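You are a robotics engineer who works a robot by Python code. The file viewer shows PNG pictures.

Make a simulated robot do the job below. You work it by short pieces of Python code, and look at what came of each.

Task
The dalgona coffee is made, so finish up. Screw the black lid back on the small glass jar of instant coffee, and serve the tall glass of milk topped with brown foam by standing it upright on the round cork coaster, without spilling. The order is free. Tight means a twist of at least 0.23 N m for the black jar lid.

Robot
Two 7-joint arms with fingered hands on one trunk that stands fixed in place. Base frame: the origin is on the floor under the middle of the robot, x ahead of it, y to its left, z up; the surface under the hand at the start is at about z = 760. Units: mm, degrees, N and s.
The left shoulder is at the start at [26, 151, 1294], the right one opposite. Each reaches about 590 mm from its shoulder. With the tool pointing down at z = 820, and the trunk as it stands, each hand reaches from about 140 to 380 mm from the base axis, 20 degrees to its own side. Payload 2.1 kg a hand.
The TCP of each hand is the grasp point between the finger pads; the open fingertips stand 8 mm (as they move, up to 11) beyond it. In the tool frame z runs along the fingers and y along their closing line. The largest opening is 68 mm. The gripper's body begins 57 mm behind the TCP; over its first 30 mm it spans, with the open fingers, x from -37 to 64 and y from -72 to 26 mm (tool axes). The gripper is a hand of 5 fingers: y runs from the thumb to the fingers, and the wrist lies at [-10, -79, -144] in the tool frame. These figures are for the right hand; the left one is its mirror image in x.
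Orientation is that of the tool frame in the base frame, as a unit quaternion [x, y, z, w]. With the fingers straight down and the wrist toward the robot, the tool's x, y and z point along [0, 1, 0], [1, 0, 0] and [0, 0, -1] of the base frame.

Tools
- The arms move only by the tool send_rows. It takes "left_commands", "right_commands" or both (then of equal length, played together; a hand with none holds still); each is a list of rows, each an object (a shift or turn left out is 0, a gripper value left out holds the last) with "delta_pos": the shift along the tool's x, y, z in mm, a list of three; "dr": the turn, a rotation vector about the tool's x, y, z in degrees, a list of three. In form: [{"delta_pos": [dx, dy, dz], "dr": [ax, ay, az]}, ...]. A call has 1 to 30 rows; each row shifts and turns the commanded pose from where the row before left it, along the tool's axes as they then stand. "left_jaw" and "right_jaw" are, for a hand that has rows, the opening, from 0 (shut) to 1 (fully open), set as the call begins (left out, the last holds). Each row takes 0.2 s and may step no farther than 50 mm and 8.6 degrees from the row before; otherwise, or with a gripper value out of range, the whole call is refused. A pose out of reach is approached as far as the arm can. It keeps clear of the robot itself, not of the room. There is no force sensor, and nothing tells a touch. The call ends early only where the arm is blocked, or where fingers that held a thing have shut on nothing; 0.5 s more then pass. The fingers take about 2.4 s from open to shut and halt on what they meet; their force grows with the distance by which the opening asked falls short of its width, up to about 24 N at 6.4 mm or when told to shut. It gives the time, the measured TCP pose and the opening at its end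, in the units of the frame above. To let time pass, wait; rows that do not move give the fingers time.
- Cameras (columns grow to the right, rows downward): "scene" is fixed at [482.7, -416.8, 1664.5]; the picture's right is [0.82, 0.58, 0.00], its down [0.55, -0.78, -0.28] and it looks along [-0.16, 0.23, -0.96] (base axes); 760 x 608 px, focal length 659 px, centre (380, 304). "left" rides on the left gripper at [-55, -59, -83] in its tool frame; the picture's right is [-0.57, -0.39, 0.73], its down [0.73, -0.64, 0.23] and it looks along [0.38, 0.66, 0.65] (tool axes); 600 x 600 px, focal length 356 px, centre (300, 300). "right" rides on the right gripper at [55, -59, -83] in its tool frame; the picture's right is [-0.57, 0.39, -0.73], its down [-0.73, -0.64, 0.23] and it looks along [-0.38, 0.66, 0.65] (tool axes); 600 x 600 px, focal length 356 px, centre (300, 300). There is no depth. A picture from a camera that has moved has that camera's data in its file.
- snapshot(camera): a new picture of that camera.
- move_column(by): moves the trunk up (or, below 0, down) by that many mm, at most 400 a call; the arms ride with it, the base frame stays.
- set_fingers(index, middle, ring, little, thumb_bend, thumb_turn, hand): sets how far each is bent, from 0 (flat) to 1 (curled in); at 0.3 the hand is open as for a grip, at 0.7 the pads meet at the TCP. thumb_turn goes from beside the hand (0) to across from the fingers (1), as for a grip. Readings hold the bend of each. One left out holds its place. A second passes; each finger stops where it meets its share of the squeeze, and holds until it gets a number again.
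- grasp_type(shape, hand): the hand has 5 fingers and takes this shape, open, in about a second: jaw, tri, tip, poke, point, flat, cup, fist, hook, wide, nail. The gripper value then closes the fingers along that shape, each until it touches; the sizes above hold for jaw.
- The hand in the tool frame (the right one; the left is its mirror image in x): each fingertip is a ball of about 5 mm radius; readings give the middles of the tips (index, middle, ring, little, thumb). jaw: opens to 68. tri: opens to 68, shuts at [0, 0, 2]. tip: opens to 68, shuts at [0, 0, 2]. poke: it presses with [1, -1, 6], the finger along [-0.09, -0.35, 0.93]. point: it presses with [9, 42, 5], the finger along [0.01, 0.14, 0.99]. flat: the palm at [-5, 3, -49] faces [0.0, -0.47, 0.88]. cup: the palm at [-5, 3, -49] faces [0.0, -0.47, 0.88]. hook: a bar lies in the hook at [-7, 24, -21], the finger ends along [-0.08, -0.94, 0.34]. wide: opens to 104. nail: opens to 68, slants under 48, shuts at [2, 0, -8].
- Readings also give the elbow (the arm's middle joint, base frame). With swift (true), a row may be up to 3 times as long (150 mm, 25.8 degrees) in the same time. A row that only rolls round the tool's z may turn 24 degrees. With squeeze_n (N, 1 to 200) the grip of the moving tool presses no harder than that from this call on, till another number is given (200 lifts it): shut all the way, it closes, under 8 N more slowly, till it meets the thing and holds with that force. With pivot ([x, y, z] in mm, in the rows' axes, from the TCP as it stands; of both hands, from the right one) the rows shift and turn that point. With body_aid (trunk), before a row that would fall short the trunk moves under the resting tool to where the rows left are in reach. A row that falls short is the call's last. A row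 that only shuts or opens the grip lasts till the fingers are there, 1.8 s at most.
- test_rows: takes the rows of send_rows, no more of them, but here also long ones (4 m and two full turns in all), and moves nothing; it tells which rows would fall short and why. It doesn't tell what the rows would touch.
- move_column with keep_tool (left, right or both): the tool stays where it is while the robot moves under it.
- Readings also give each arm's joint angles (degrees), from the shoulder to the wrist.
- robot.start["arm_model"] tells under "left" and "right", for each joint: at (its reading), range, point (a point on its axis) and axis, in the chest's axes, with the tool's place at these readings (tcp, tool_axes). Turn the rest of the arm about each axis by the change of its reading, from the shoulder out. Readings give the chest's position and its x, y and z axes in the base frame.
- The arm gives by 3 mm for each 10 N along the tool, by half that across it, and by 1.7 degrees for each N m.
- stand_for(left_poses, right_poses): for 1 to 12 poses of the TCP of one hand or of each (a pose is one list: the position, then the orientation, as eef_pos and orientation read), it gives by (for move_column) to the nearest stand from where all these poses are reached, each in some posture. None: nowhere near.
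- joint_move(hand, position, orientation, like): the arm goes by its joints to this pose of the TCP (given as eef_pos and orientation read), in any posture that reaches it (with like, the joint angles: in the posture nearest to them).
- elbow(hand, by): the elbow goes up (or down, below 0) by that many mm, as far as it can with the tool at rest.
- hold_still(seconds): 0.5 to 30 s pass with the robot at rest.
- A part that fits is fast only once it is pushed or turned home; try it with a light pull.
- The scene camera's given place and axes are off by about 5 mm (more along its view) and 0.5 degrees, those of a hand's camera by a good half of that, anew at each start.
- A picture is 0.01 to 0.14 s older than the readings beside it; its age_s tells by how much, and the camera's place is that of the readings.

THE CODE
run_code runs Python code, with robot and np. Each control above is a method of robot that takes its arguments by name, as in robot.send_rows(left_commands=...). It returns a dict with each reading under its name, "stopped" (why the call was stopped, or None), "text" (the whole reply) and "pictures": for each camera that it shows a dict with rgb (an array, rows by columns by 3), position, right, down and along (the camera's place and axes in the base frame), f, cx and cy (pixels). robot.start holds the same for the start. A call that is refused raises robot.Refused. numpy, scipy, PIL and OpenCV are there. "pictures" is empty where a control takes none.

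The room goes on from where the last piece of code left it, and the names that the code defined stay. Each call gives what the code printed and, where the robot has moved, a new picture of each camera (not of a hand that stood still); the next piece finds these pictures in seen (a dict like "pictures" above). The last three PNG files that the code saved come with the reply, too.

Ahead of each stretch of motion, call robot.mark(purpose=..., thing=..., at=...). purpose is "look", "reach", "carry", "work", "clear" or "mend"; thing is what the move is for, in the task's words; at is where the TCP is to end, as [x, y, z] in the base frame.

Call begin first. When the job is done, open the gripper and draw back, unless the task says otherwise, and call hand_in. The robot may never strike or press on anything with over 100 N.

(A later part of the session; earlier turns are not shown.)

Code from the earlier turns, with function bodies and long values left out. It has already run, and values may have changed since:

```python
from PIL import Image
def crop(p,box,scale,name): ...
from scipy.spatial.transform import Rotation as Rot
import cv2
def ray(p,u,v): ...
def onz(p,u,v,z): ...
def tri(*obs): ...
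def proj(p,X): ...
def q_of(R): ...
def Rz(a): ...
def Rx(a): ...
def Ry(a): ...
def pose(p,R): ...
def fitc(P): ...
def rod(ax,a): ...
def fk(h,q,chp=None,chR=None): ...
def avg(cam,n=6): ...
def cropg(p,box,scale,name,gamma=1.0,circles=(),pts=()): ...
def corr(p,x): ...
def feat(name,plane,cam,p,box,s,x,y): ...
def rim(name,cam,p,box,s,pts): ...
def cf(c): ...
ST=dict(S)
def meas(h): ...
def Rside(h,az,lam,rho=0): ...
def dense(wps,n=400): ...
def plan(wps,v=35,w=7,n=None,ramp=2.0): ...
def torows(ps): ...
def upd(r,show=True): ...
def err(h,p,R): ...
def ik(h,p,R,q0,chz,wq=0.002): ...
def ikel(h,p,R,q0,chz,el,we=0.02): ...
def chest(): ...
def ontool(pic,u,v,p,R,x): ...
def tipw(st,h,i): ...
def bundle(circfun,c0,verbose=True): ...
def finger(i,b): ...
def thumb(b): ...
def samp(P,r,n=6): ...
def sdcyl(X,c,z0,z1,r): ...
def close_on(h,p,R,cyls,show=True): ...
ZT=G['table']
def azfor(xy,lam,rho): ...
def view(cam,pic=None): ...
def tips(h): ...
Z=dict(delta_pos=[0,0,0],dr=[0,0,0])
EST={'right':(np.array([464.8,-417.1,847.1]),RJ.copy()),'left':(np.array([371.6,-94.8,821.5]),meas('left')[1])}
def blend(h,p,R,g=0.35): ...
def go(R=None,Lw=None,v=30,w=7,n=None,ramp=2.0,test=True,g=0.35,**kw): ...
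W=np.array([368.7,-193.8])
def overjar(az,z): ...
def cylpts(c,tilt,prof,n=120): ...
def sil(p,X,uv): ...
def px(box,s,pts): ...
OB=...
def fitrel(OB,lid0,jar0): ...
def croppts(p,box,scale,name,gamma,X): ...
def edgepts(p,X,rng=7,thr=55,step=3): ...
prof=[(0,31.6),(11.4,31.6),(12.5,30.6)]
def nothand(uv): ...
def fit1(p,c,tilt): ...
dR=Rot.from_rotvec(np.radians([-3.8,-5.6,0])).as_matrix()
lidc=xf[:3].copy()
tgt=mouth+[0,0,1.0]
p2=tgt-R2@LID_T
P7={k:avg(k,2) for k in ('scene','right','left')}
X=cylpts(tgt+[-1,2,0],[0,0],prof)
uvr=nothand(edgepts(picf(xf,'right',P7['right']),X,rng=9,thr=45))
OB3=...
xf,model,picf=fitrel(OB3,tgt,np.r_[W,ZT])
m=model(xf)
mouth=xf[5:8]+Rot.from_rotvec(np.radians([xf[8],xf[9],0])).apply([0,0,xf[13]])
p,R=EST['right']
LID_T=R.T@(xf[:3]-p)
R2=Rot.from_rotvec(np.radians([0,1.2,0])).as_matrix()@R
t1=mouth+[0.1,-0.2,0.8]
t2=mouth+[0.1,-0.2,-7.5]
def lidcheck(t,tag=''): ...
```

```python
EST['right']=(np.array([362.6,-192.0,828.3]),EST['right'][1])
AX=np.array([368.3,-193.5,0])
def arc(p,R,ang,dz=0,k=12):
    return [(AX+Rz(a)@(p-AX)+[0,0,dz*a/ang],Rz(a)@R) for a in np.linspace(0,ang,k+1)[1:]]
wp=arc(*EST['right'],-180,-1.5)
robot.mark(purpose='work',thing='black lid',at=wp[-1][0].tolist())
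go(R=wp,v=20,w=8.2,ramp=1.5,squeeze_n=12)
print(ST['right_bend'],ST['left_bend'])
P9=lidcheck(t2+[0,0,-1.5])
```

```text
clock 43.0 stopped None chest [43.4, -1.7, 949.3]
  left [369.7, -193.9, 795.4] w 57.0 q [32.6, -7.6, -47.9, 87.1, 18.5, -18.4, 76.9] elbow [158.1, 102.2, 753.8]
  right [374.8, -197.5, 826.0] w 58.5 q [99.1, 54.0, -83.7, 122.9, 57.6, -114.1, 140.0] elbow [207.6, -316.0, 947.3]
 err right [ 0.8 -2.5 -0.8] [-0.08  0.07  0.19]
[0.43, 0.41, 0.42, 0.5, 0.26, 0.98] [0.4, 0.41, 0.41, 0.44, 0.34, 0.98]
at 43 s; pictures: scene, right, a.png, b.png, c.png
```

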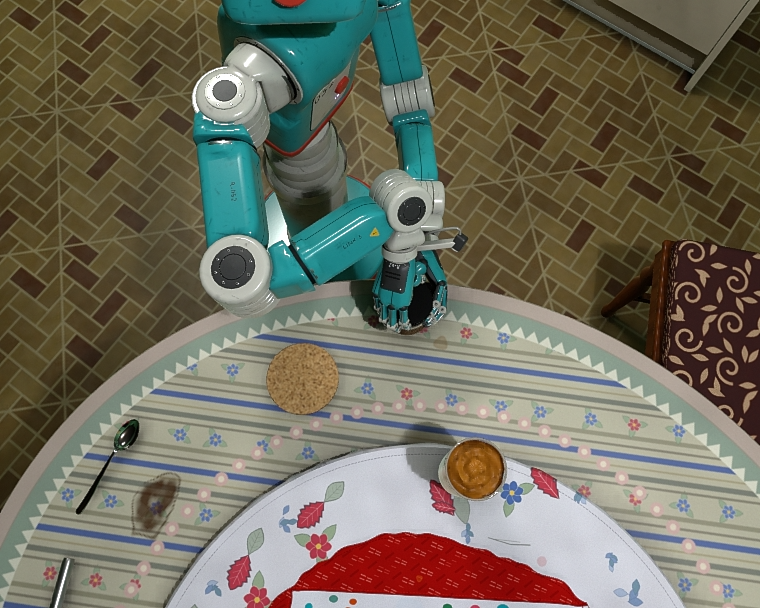

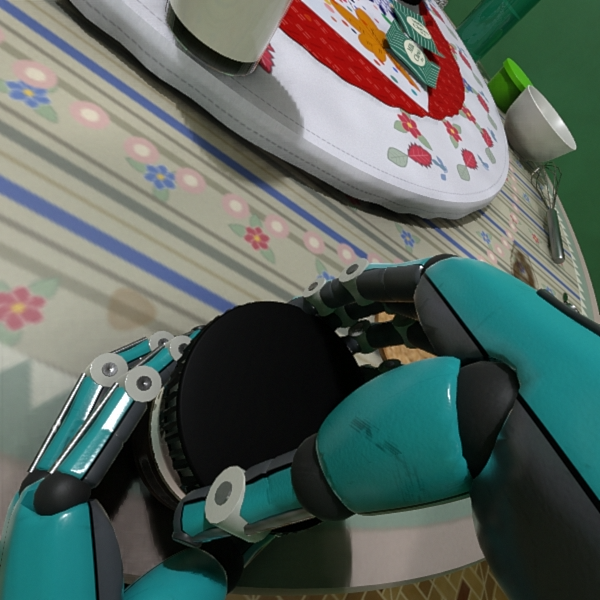

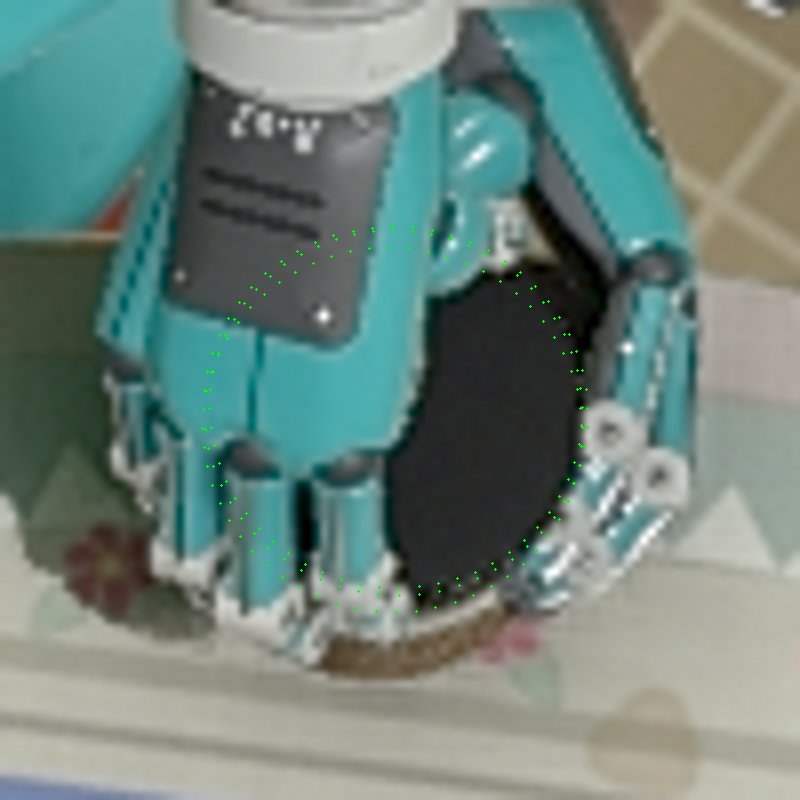

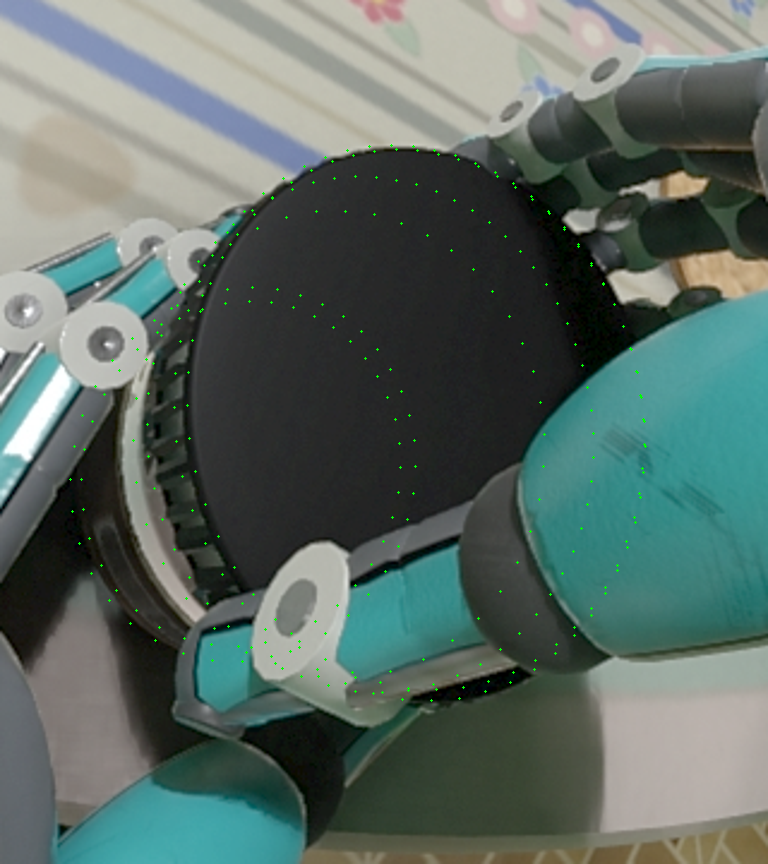

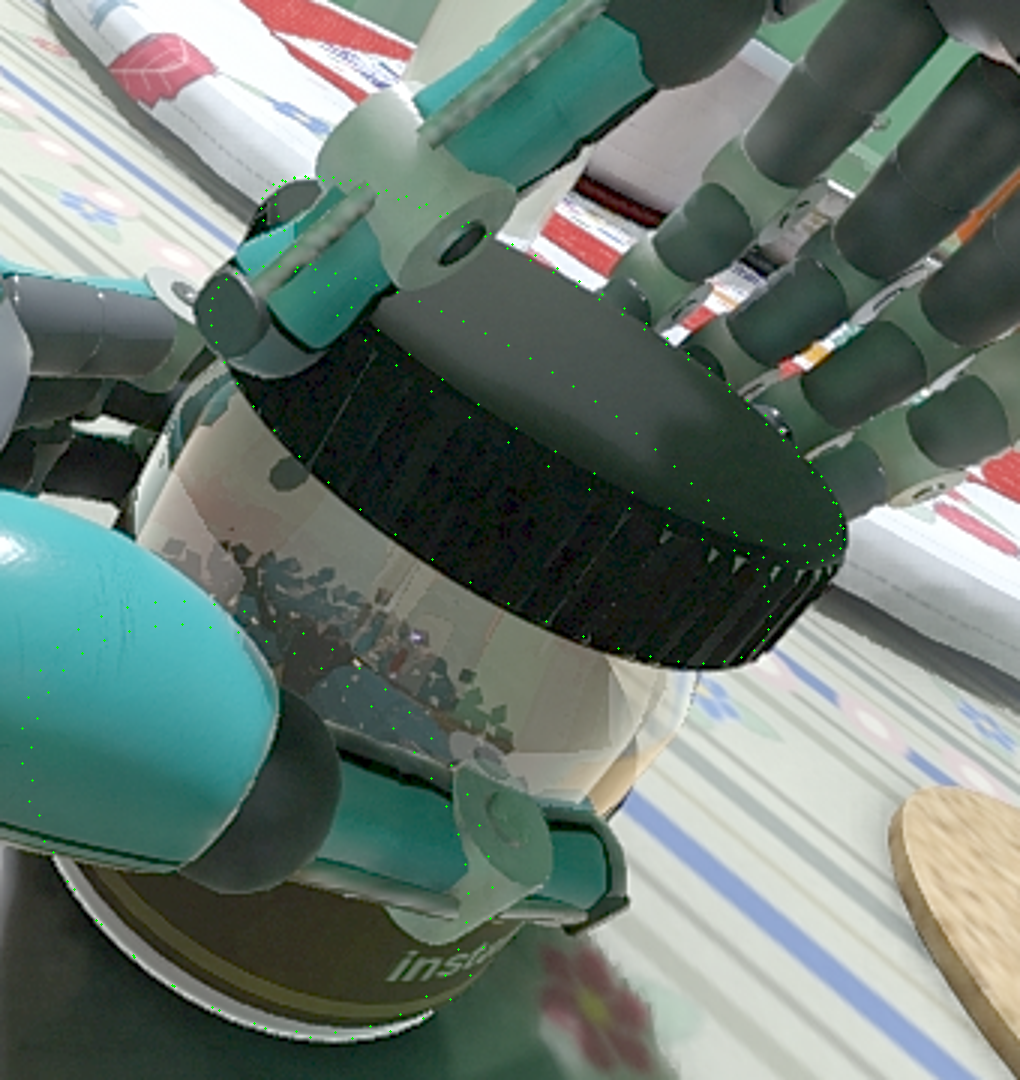

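```python
blend('right',*EST['right'],g=.5)
p,R=EST['right']
print('now lam',np.degrees(np.arctan2(R[2,0],-R[2,2])),'rho',np.degrees(np.arcsin(R[2,1])),'az',np.degrees(np.arctan2(R[1,1],R[0,1]))+90)
zl=815.7
def onlid(az,dz=0,off=(4.5,-2.0)): return (AX+Rz(az)@[off[0],off[1],zl+10.8+dz],Rside('right',az,12,2.5))
wp=[onlid(35,5,(4.5,0))]+[onlid(a_,6,(4.5,0)) for a_ in (65,95,125,155)]+[onlid(178,5,(4.5,0)),onlid(197)]
a=plan([EST['right']]+wp,v=20,w=8.3,ramp=1.5);rows=[Z]+torows(a);print(len(rows))
t=robot.test_rows(right_commands=rows)['text'];print(t)
if 'every row' in t:
    robot.mark(purpose='work',thing='black lid',at=wp[-1][0].tolist())
    r=upd(robot.send_rows(right_commands=rows,right_jaw=0.8));err('right',*wp[-1]);blend('right',*wp[-1])
    P10=lidcheck(t2+[0,0,-1.5])
```

```text
now lam 15.64230767135313 rho -1.4154711639899245 az 15.211318940274083
25
every row is in reach
right fingertips at the last pose, as now bent (base frame): [[351.0, -167.0, 825.0], [361.0, -162.0, 824.0], [372.0, -160.0, 823.0], [385.0, -162.0, 829.0], [375.0, -230.0, 823.0]]
clock 49.0 stopped None chest [45.4, -1.3, 948.8]
  left [369.9, -194.2, 795.4] w 56.9 q [32.4, -7.8, -47.6, 87.6, 18.1, -19.0, 76.9] elbow [156.3, 101.8, 753.5]
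  right [364.6, -192.6, 825.5] w 82.3 q [99.3, 48.5, -83.1, 66.2, 127.7, -103.1, -78.7] elbow [221.5, -300.9, 946.9]
 err right [ 1.19  0.3  -1.  ] [ 0.11 -0.05 -0.15]
at 49 s; pictures: scene, right, a.png, b.png, c.png
```

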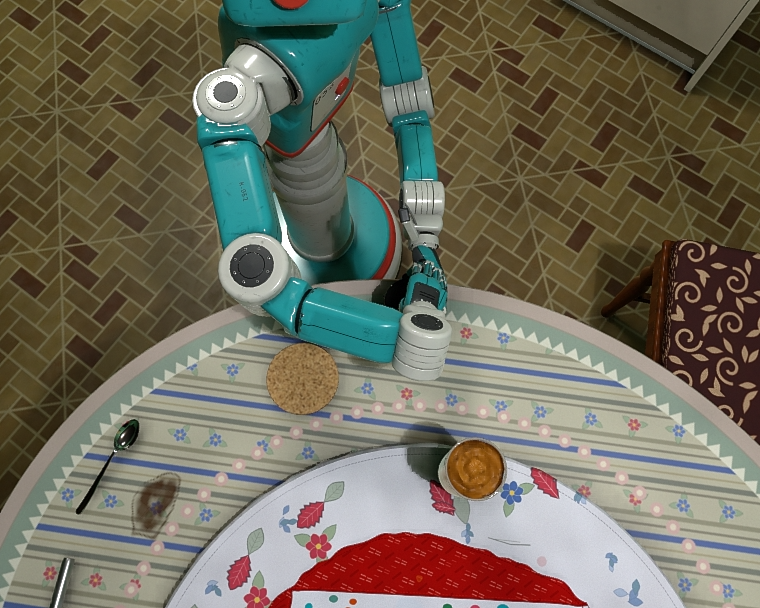

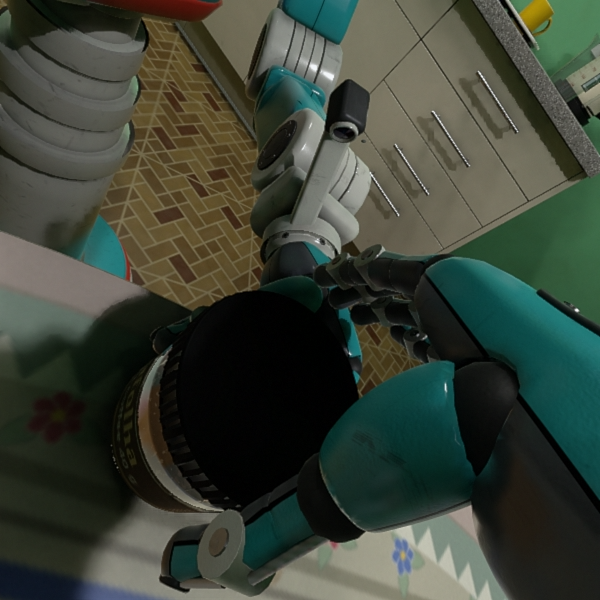

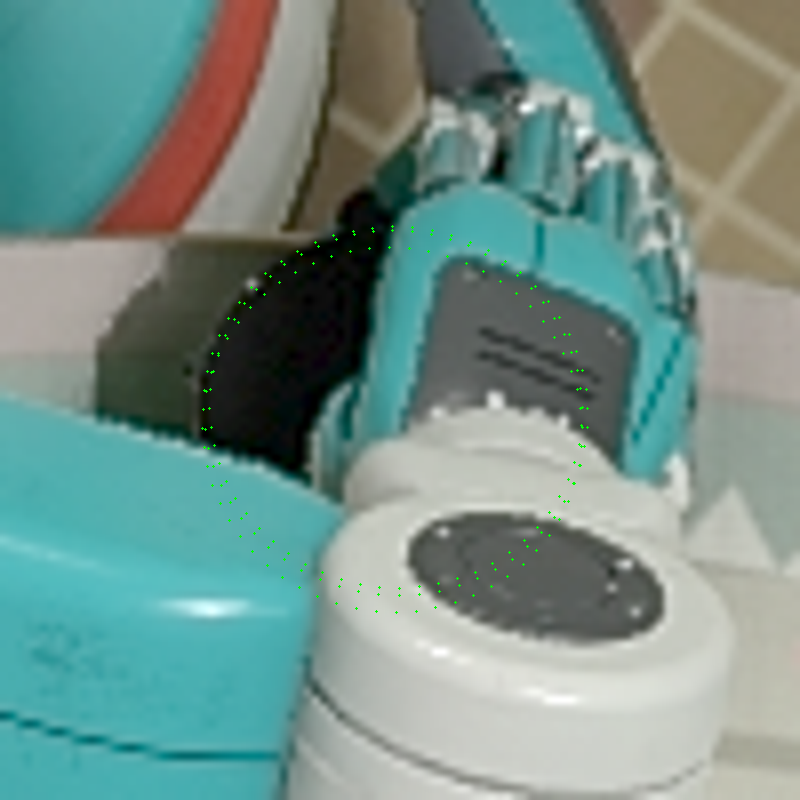

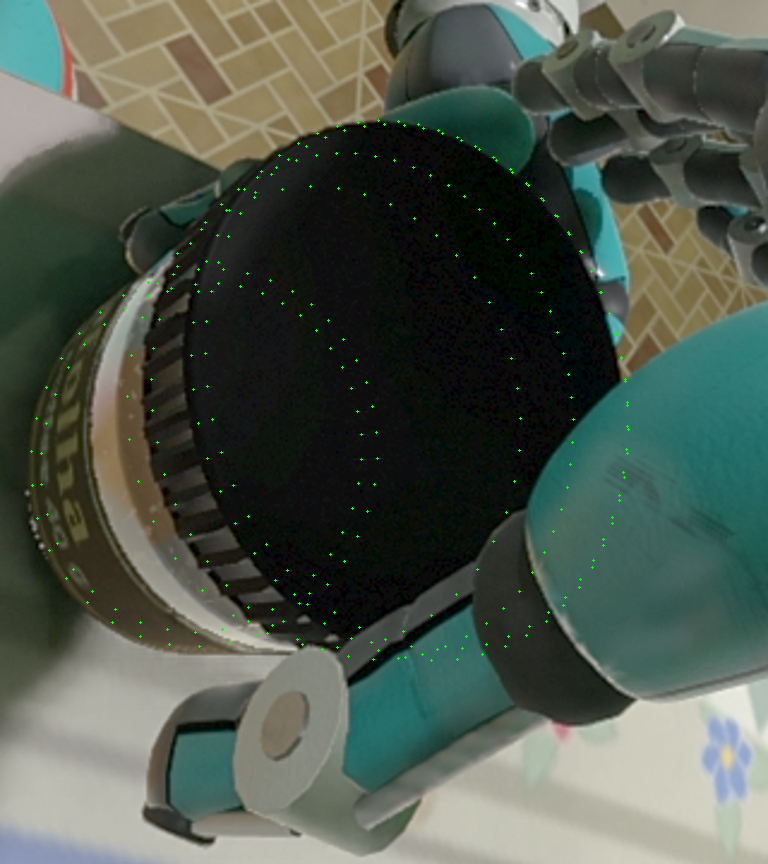

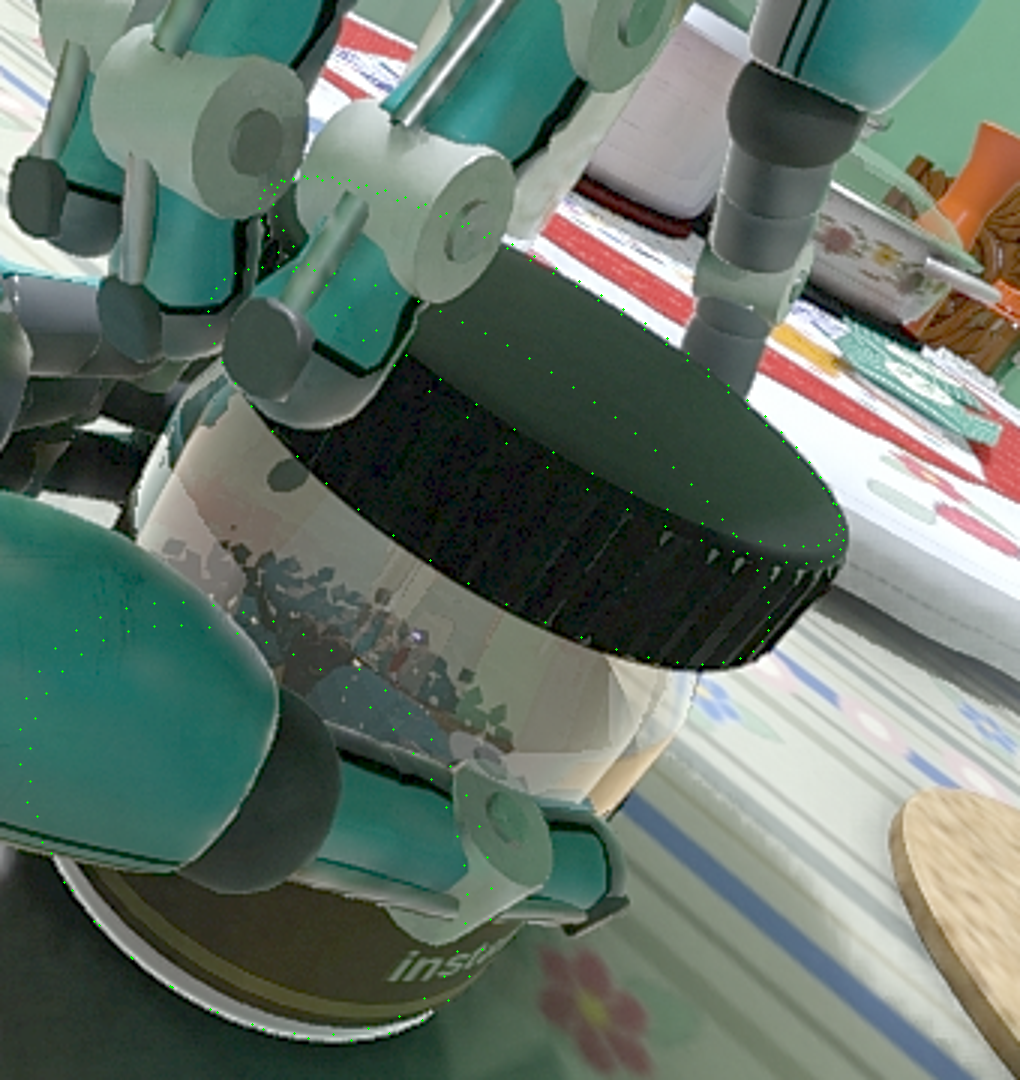

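```python
def shift(a,b,box):
    A=cv2.cvtColor(a['rgb'],cv2.COLOR_RGB2GRAY).astype(np.float32)[box[1]:box[3],box[0]:box[2]]
    B=cv2.cvtColor(b['rgb'],cv2.COLOR_RGB2GRAY).astype(np.float32)[box[1]:box[3],box[0]:box[2]]
    s,_=cv2.phaseCorrelate(A.copy(),B.copy(),cv2.createHanningWindow(A.shape[::-1],cv2.CV_32F))
    M=np.array([[1,0,s[0]],[0,1,s[1]]],np.float32)
    try: _,M=cv2.findTransformECC(A,B,M,cv2.MOTION_TRANSLATION)
    except Exception as e: pass
    return M[:,2]
def leftyaw(ref,cur):
    out=[]
    for box in [(200,40,320,150),(20,0,150,80),(470,0,560,70)]:
        s=shift(ref,cur,box);c=np.array([(box[0]+box[2])/2,(box[1]+box[3])/2])
        d0=ray(ref,*c)[1];d1=ray(ref,*(c+s))[1];out.append(np.degrees(np.arctan2(d0[1],d0[0])-np.arctan2(d1[1],d1[0])))
    print('left hand yaw by picture',np.round(out,2),' label shift px',shift(ref,cur,(305,478,352,502)))
r=upd(robot.send_rows(right_commands=[Z],right_jaw=0.4,squeeze_n=14));err('right',*EST['right']);blend('right',*EST['right'])
print(ST['right_bend'])
P11={k:avg(k,2) for k in ('right','left')};leftyaw(P10['left'],P11['left'])
wp=arc(*EST['right'],-100,-0.8)
go(R=wp,v=20,w=8,ramp=1.5,g=0)
print(ST['right_bend'],ST['left_bend'])
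def ribs(Ps):
    rows=[]
    for cam,box,gm in (('right',(150,300,270,520),.45),('left',(340,290,490,510),.45)):
        rows.append(np.hstack([cv2.resize((255*(P[cam]['rgb'][box[1]:box[3],box[0]:box[2]]/255.)**gm).astype(np.uint8),None,fx=3.4,fy=3.4,interpolation=cv2.INTER_CUBIC) for P in Ps]))
    Image.fromarray(rows[0]).save('a.png');Image.fromarray(rows[1]).save('b.png')
P12=lidcheck(t2+[0,0,-2.3]);leftyaw(P10['left'],P12['left']);ribs([P11,P12])
```

```text
clock 50.7 stopped None chest [45.1, -1.2, 948.8]
  left [369.8, -194.2, 795.3] w 57.0 q [32.5, -7.8, -47.6, 87.5, 18.2, -18.9, 76.9] elbow [156.3, 101.8, 753.5]
  right [364.4, -192.5, 826.0] w 60.4 q [99.4, 48.5, -83.1, 66.3, 127.6, -103.0, -78.5] elbow [221.5, -300.9, 946.9]
 err right [ 0.57  0.3  -0.15] [-0.07 -0.05 -0.31]
[0.4, 0.39, 0.43, 0.49, 0.33, 0.98]
left hand yaw by picture [-0.   -0.02 -0.2 ]  label shift px [-0.29  0.22]
clock 54.0 stopped None chest [43.3, -2.4, 949.7]
  left [369.3, -194.5, 795.4] w 61.7 q [33.4, -7.0, -48.5, 86.8, 19.6, -18.1, 77.1] elbow [158.7, 103.8, 758.6]
  right [368.5, -190.0, 825.0] w 60.3 q [99.4, 79.2, -84.9, 123.8, 74.4, -56.2, 45.9] elbow [127.7, -358.9, 946.9]
 err right [-1.34 -0.57 -0.3 ] [-0.09  0.1   0.49]
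[0.41, 0.39, 0.42, 0.49, 0.34, 1.0] [0.4, 0.41, 0.42, 0.44, 0.33, 0.98]
left hand yaw by picture [-0.63 -0.52  4.08]  label shift px [-2.02  1.61]
at 54 s; pictures: scene, right, left, c.png, a.png, b.png
```

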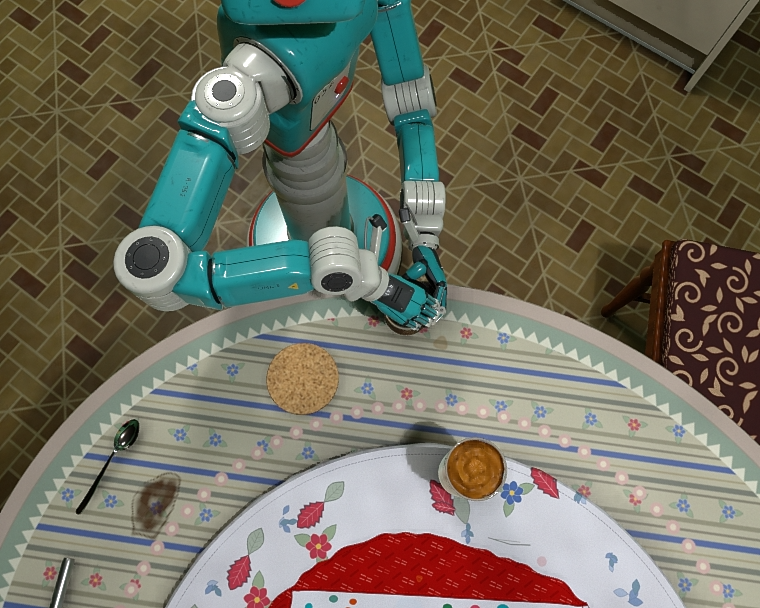

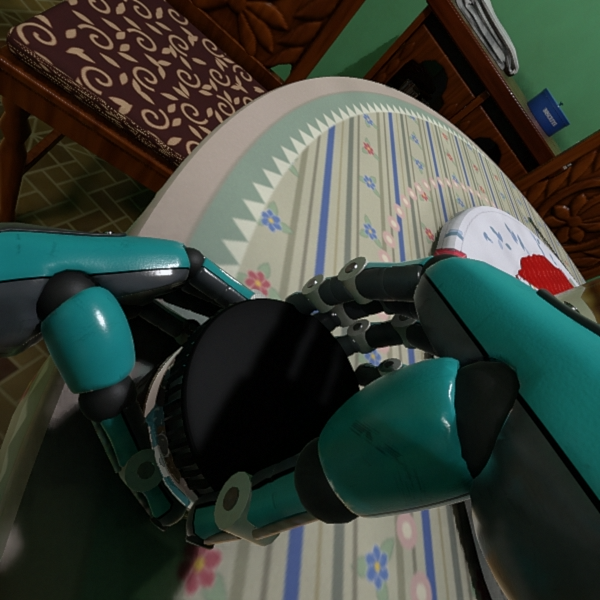

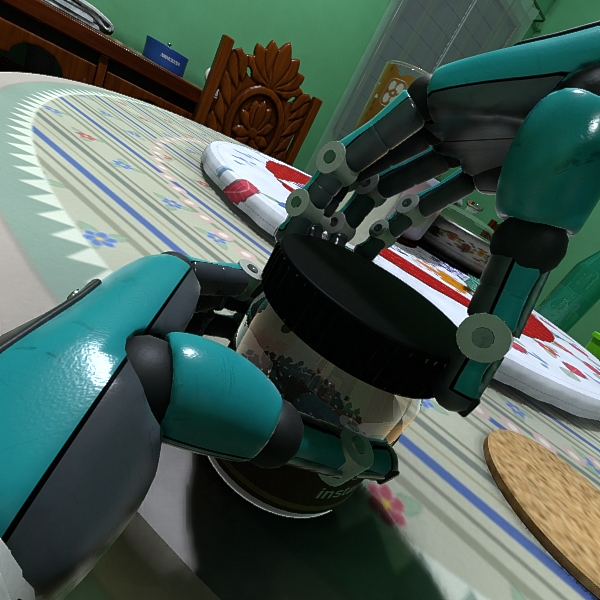

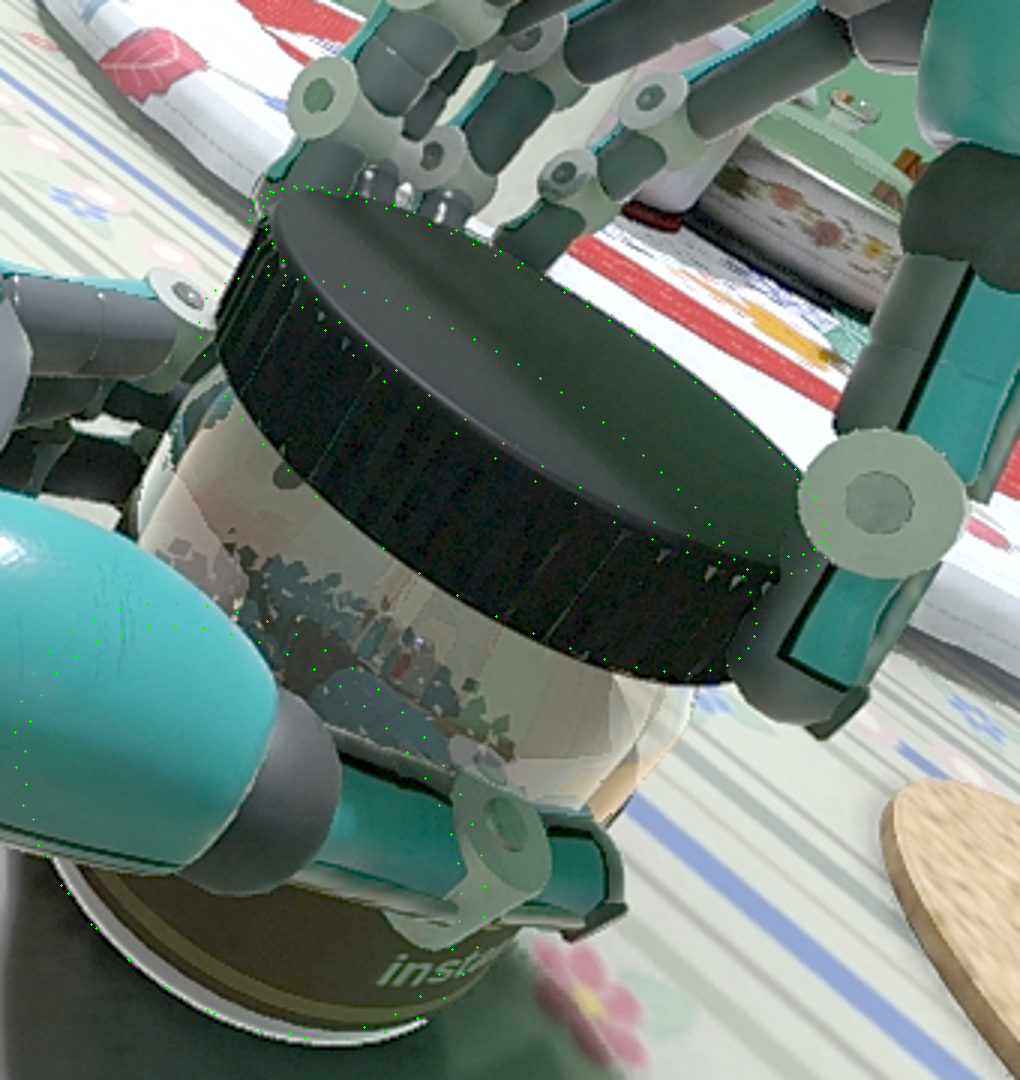

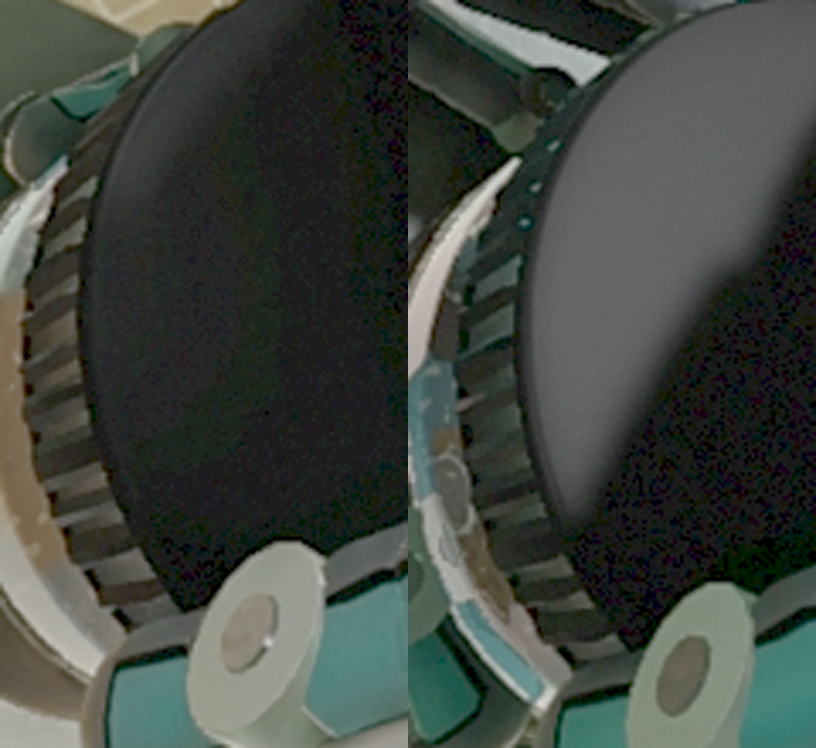

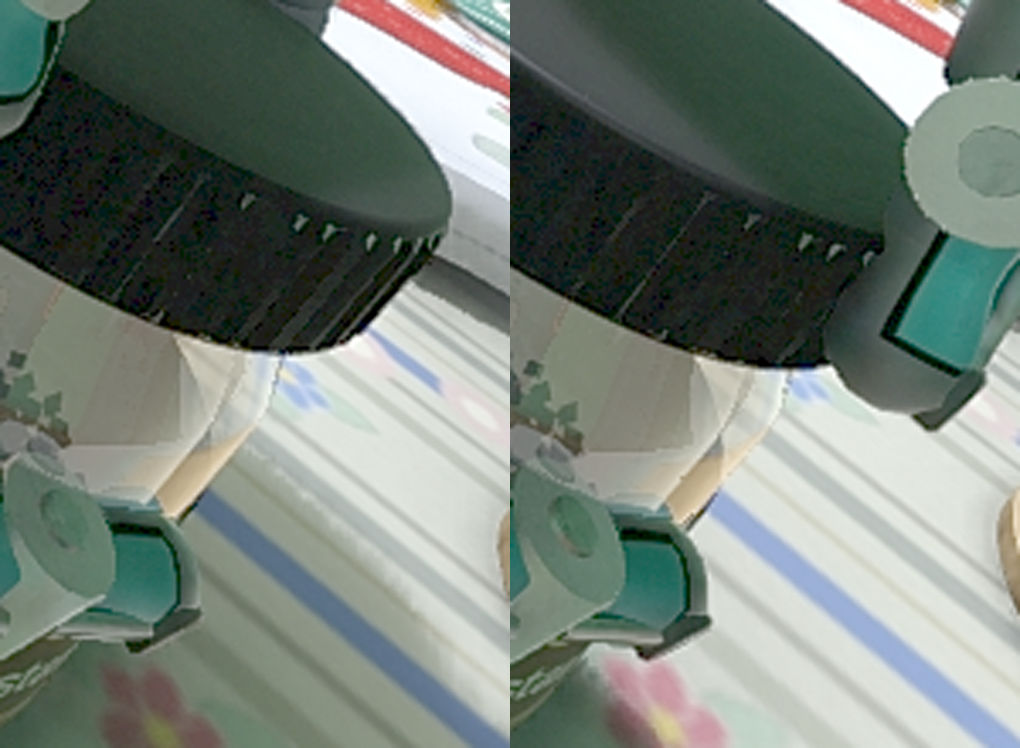

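```python
leftyaw(P10['left'],P9['left'])
wp=arc(*EST['right'],-15,-0.1,k=4)
go(R=wp,n=4,ramp=1.5,g=0)
print(ST['right_bend'],ST['left_bend']);err('left',*EST['left'])
P13=lidcheck(t2+[0,0,-2.3]);leftyaw(P10['left'],P13['left']);ribs([P12,P13])
print('lid ribs shift in left cam',shift(P12['left'],P13['left'],(385,340,435,380)))
```

```text
left hand yaw by picture [-0.06 -0.03  0.13]  label shift px [-0.27 -0.05]
clock 55.4 stopped None chest [42.8, -0.6, 950.6]
  left [368.5, -197.4, 796.4] w 61.8 q [32.8, -8.2, -48.0, 86.4, 18.3, -18.4, 76.8] elbow [156.4, 103.0, 758.3]
  right [371.3, -188.1, 826.6] w 54.1 q [99.0, 76.8, -84.1, 129.0, 61.6, -65.7, 69.5] elbow [134.5, -359.8, 950.9]
 err right [0.46 1.87 1.4 ] [-0.1  -0.27  0.44]
[0.46, 0.42, 0.42, 0.49, 0.33, 0.95] [0.41, 0.41, 0.42, 0.45, 0.33, 0.98]
 err left [-0.45 -2.6   1.47] [ 0.07  0.07 -0.3 ]
left hand yaw by picture [-0.56 -0.47  1.47]  label shift px [-1.49  3.01]
lid ribs shift in left cam [6.22 3.43]
at 55 s; pictures: scene, right, c.png, a.png, b.png
```

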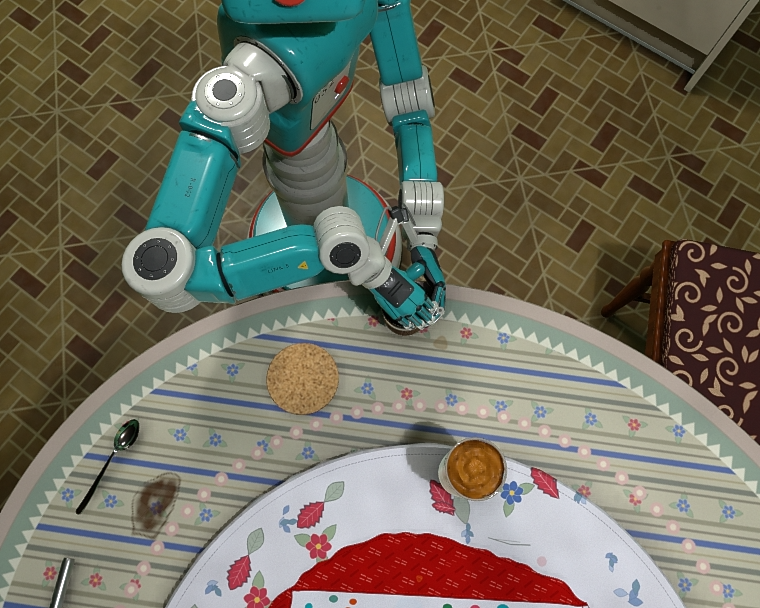

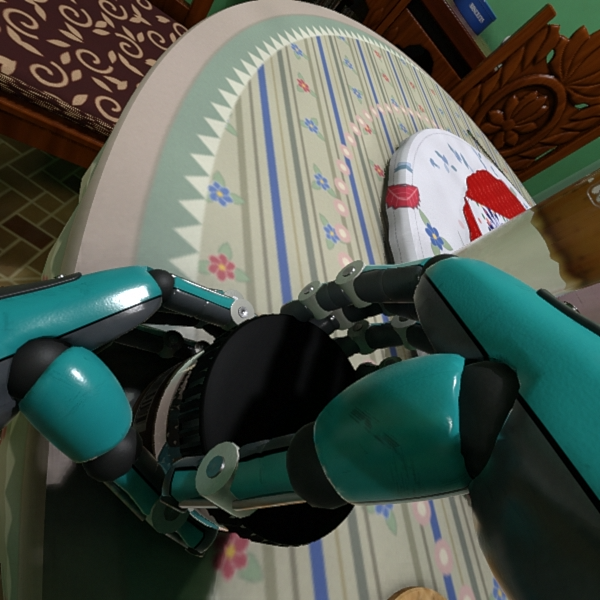

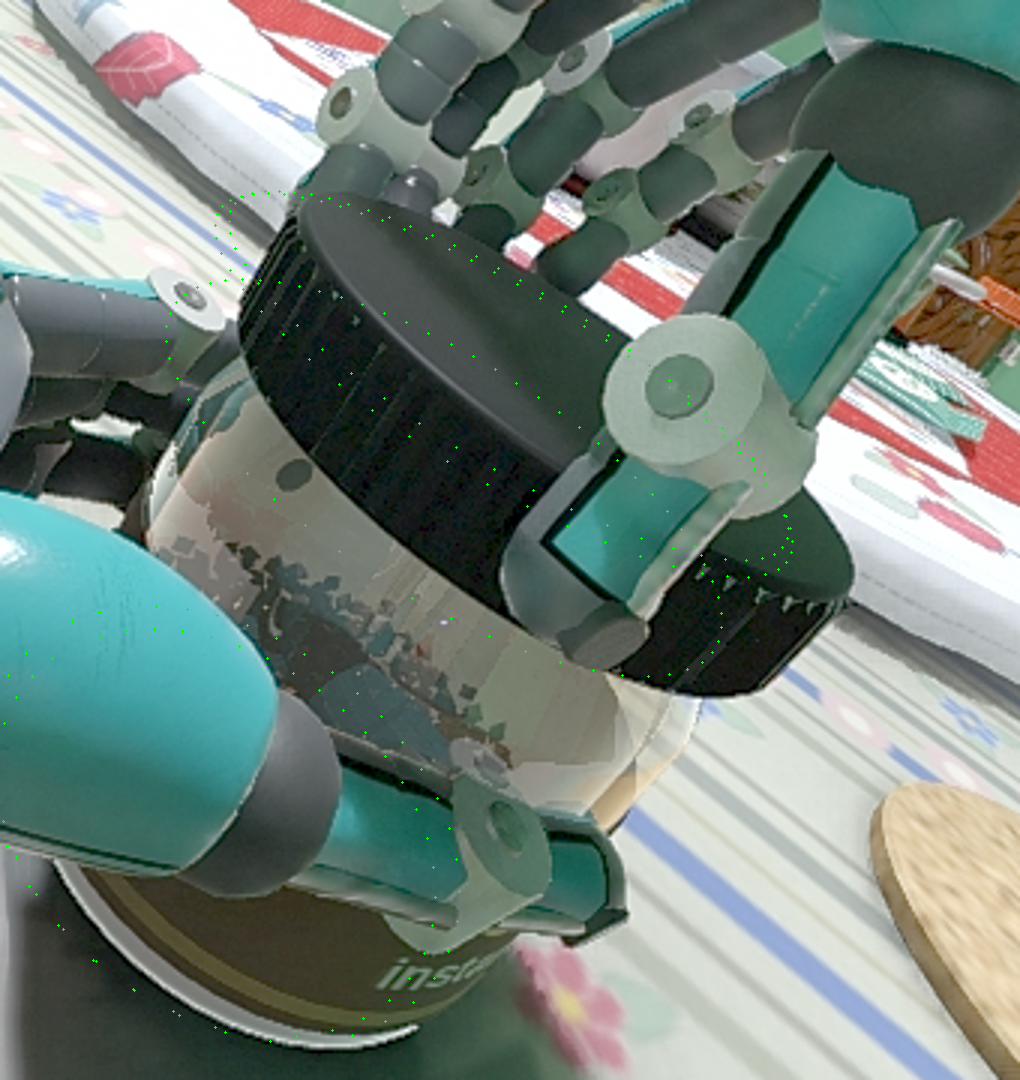

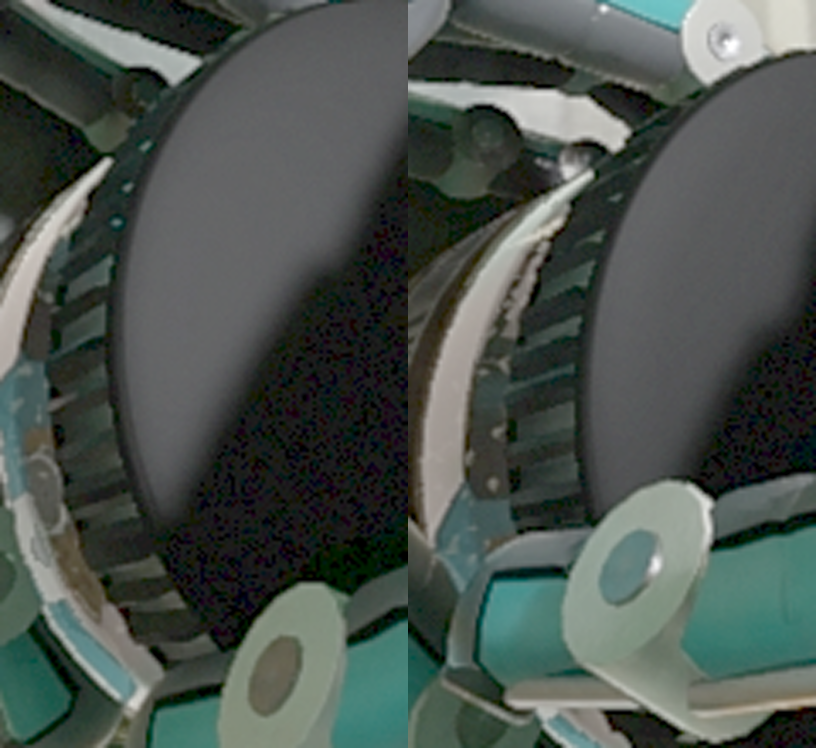

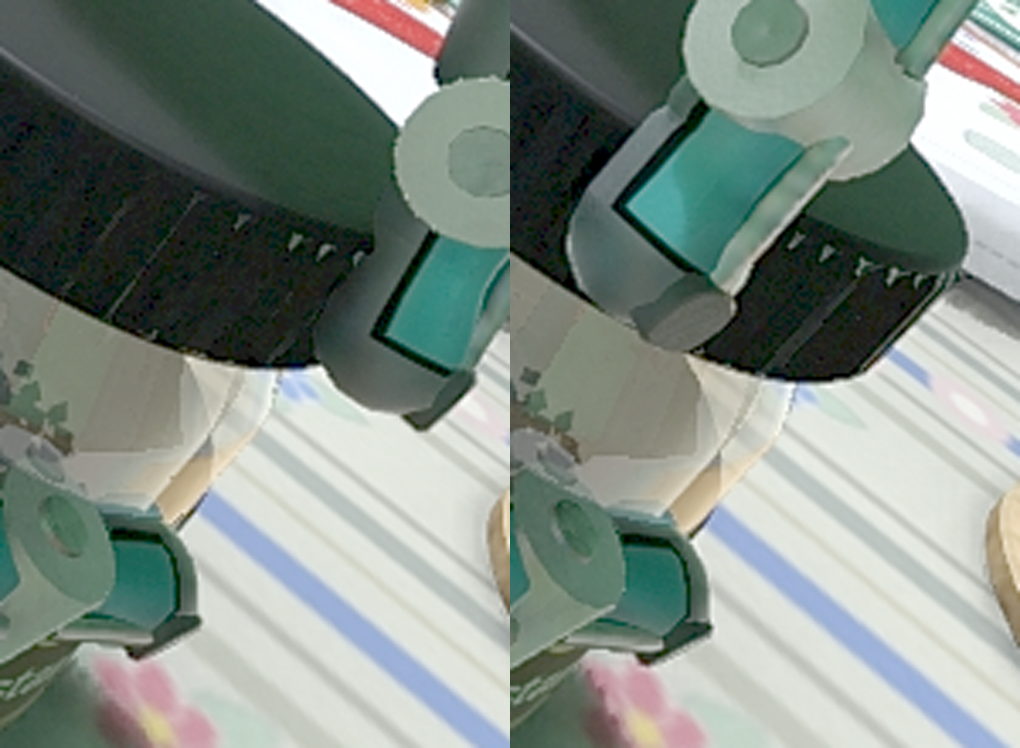

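```python
zl=814.8
wp=[onlid(95,1,(4.5,-1)),onlid(105,0,(3.5,-2))]
rows=[Z]+torows(plan([EST['right']]+wp,n=5,ramp=1.5))
robot.mark(purpose='work',thing='black lid',at=wp[-1][0].tolist())
r=upd(robot.send_rows(right_commands=rows,right_jaw=0.8));err('right',*wp[-1]);blend('right',*wp[-1]);err('left',*EST['left'])
P14=lidcheck(t2+[0,0,-2.3]);leftyaw(P10['left'],P14['left'])
```

```text
clock 57.6 stopped None chest [44.8, -3.1, 950.4]
  left [369.8, -195.2, 795.2] w 62.0 q [32.2, -8.1, -47.4, 87.0, 17.8, -18.6, 76.8] elbow [154.9, 99.3, 754.7]
  right [368.8, -188.7, 825.3] w 84.5 q [97.4, 79.2, -82.8, 120.3, 82.3, -54.0, 32.8] elbow [123.9, -362.1, 947.1]
 err right [-0.53  0.9  -0.3 ] [ 0.12 -0.05 -0.07]
 err left [ 0.85 -0.4   0.27] [0.1  0.11 0.22]
left hand yaw by picture [0.33 0.25 0.76]  label shift px [-0.    0.64]
at 58 s; pictures: scene, right, a.png, b.png, c.png
```

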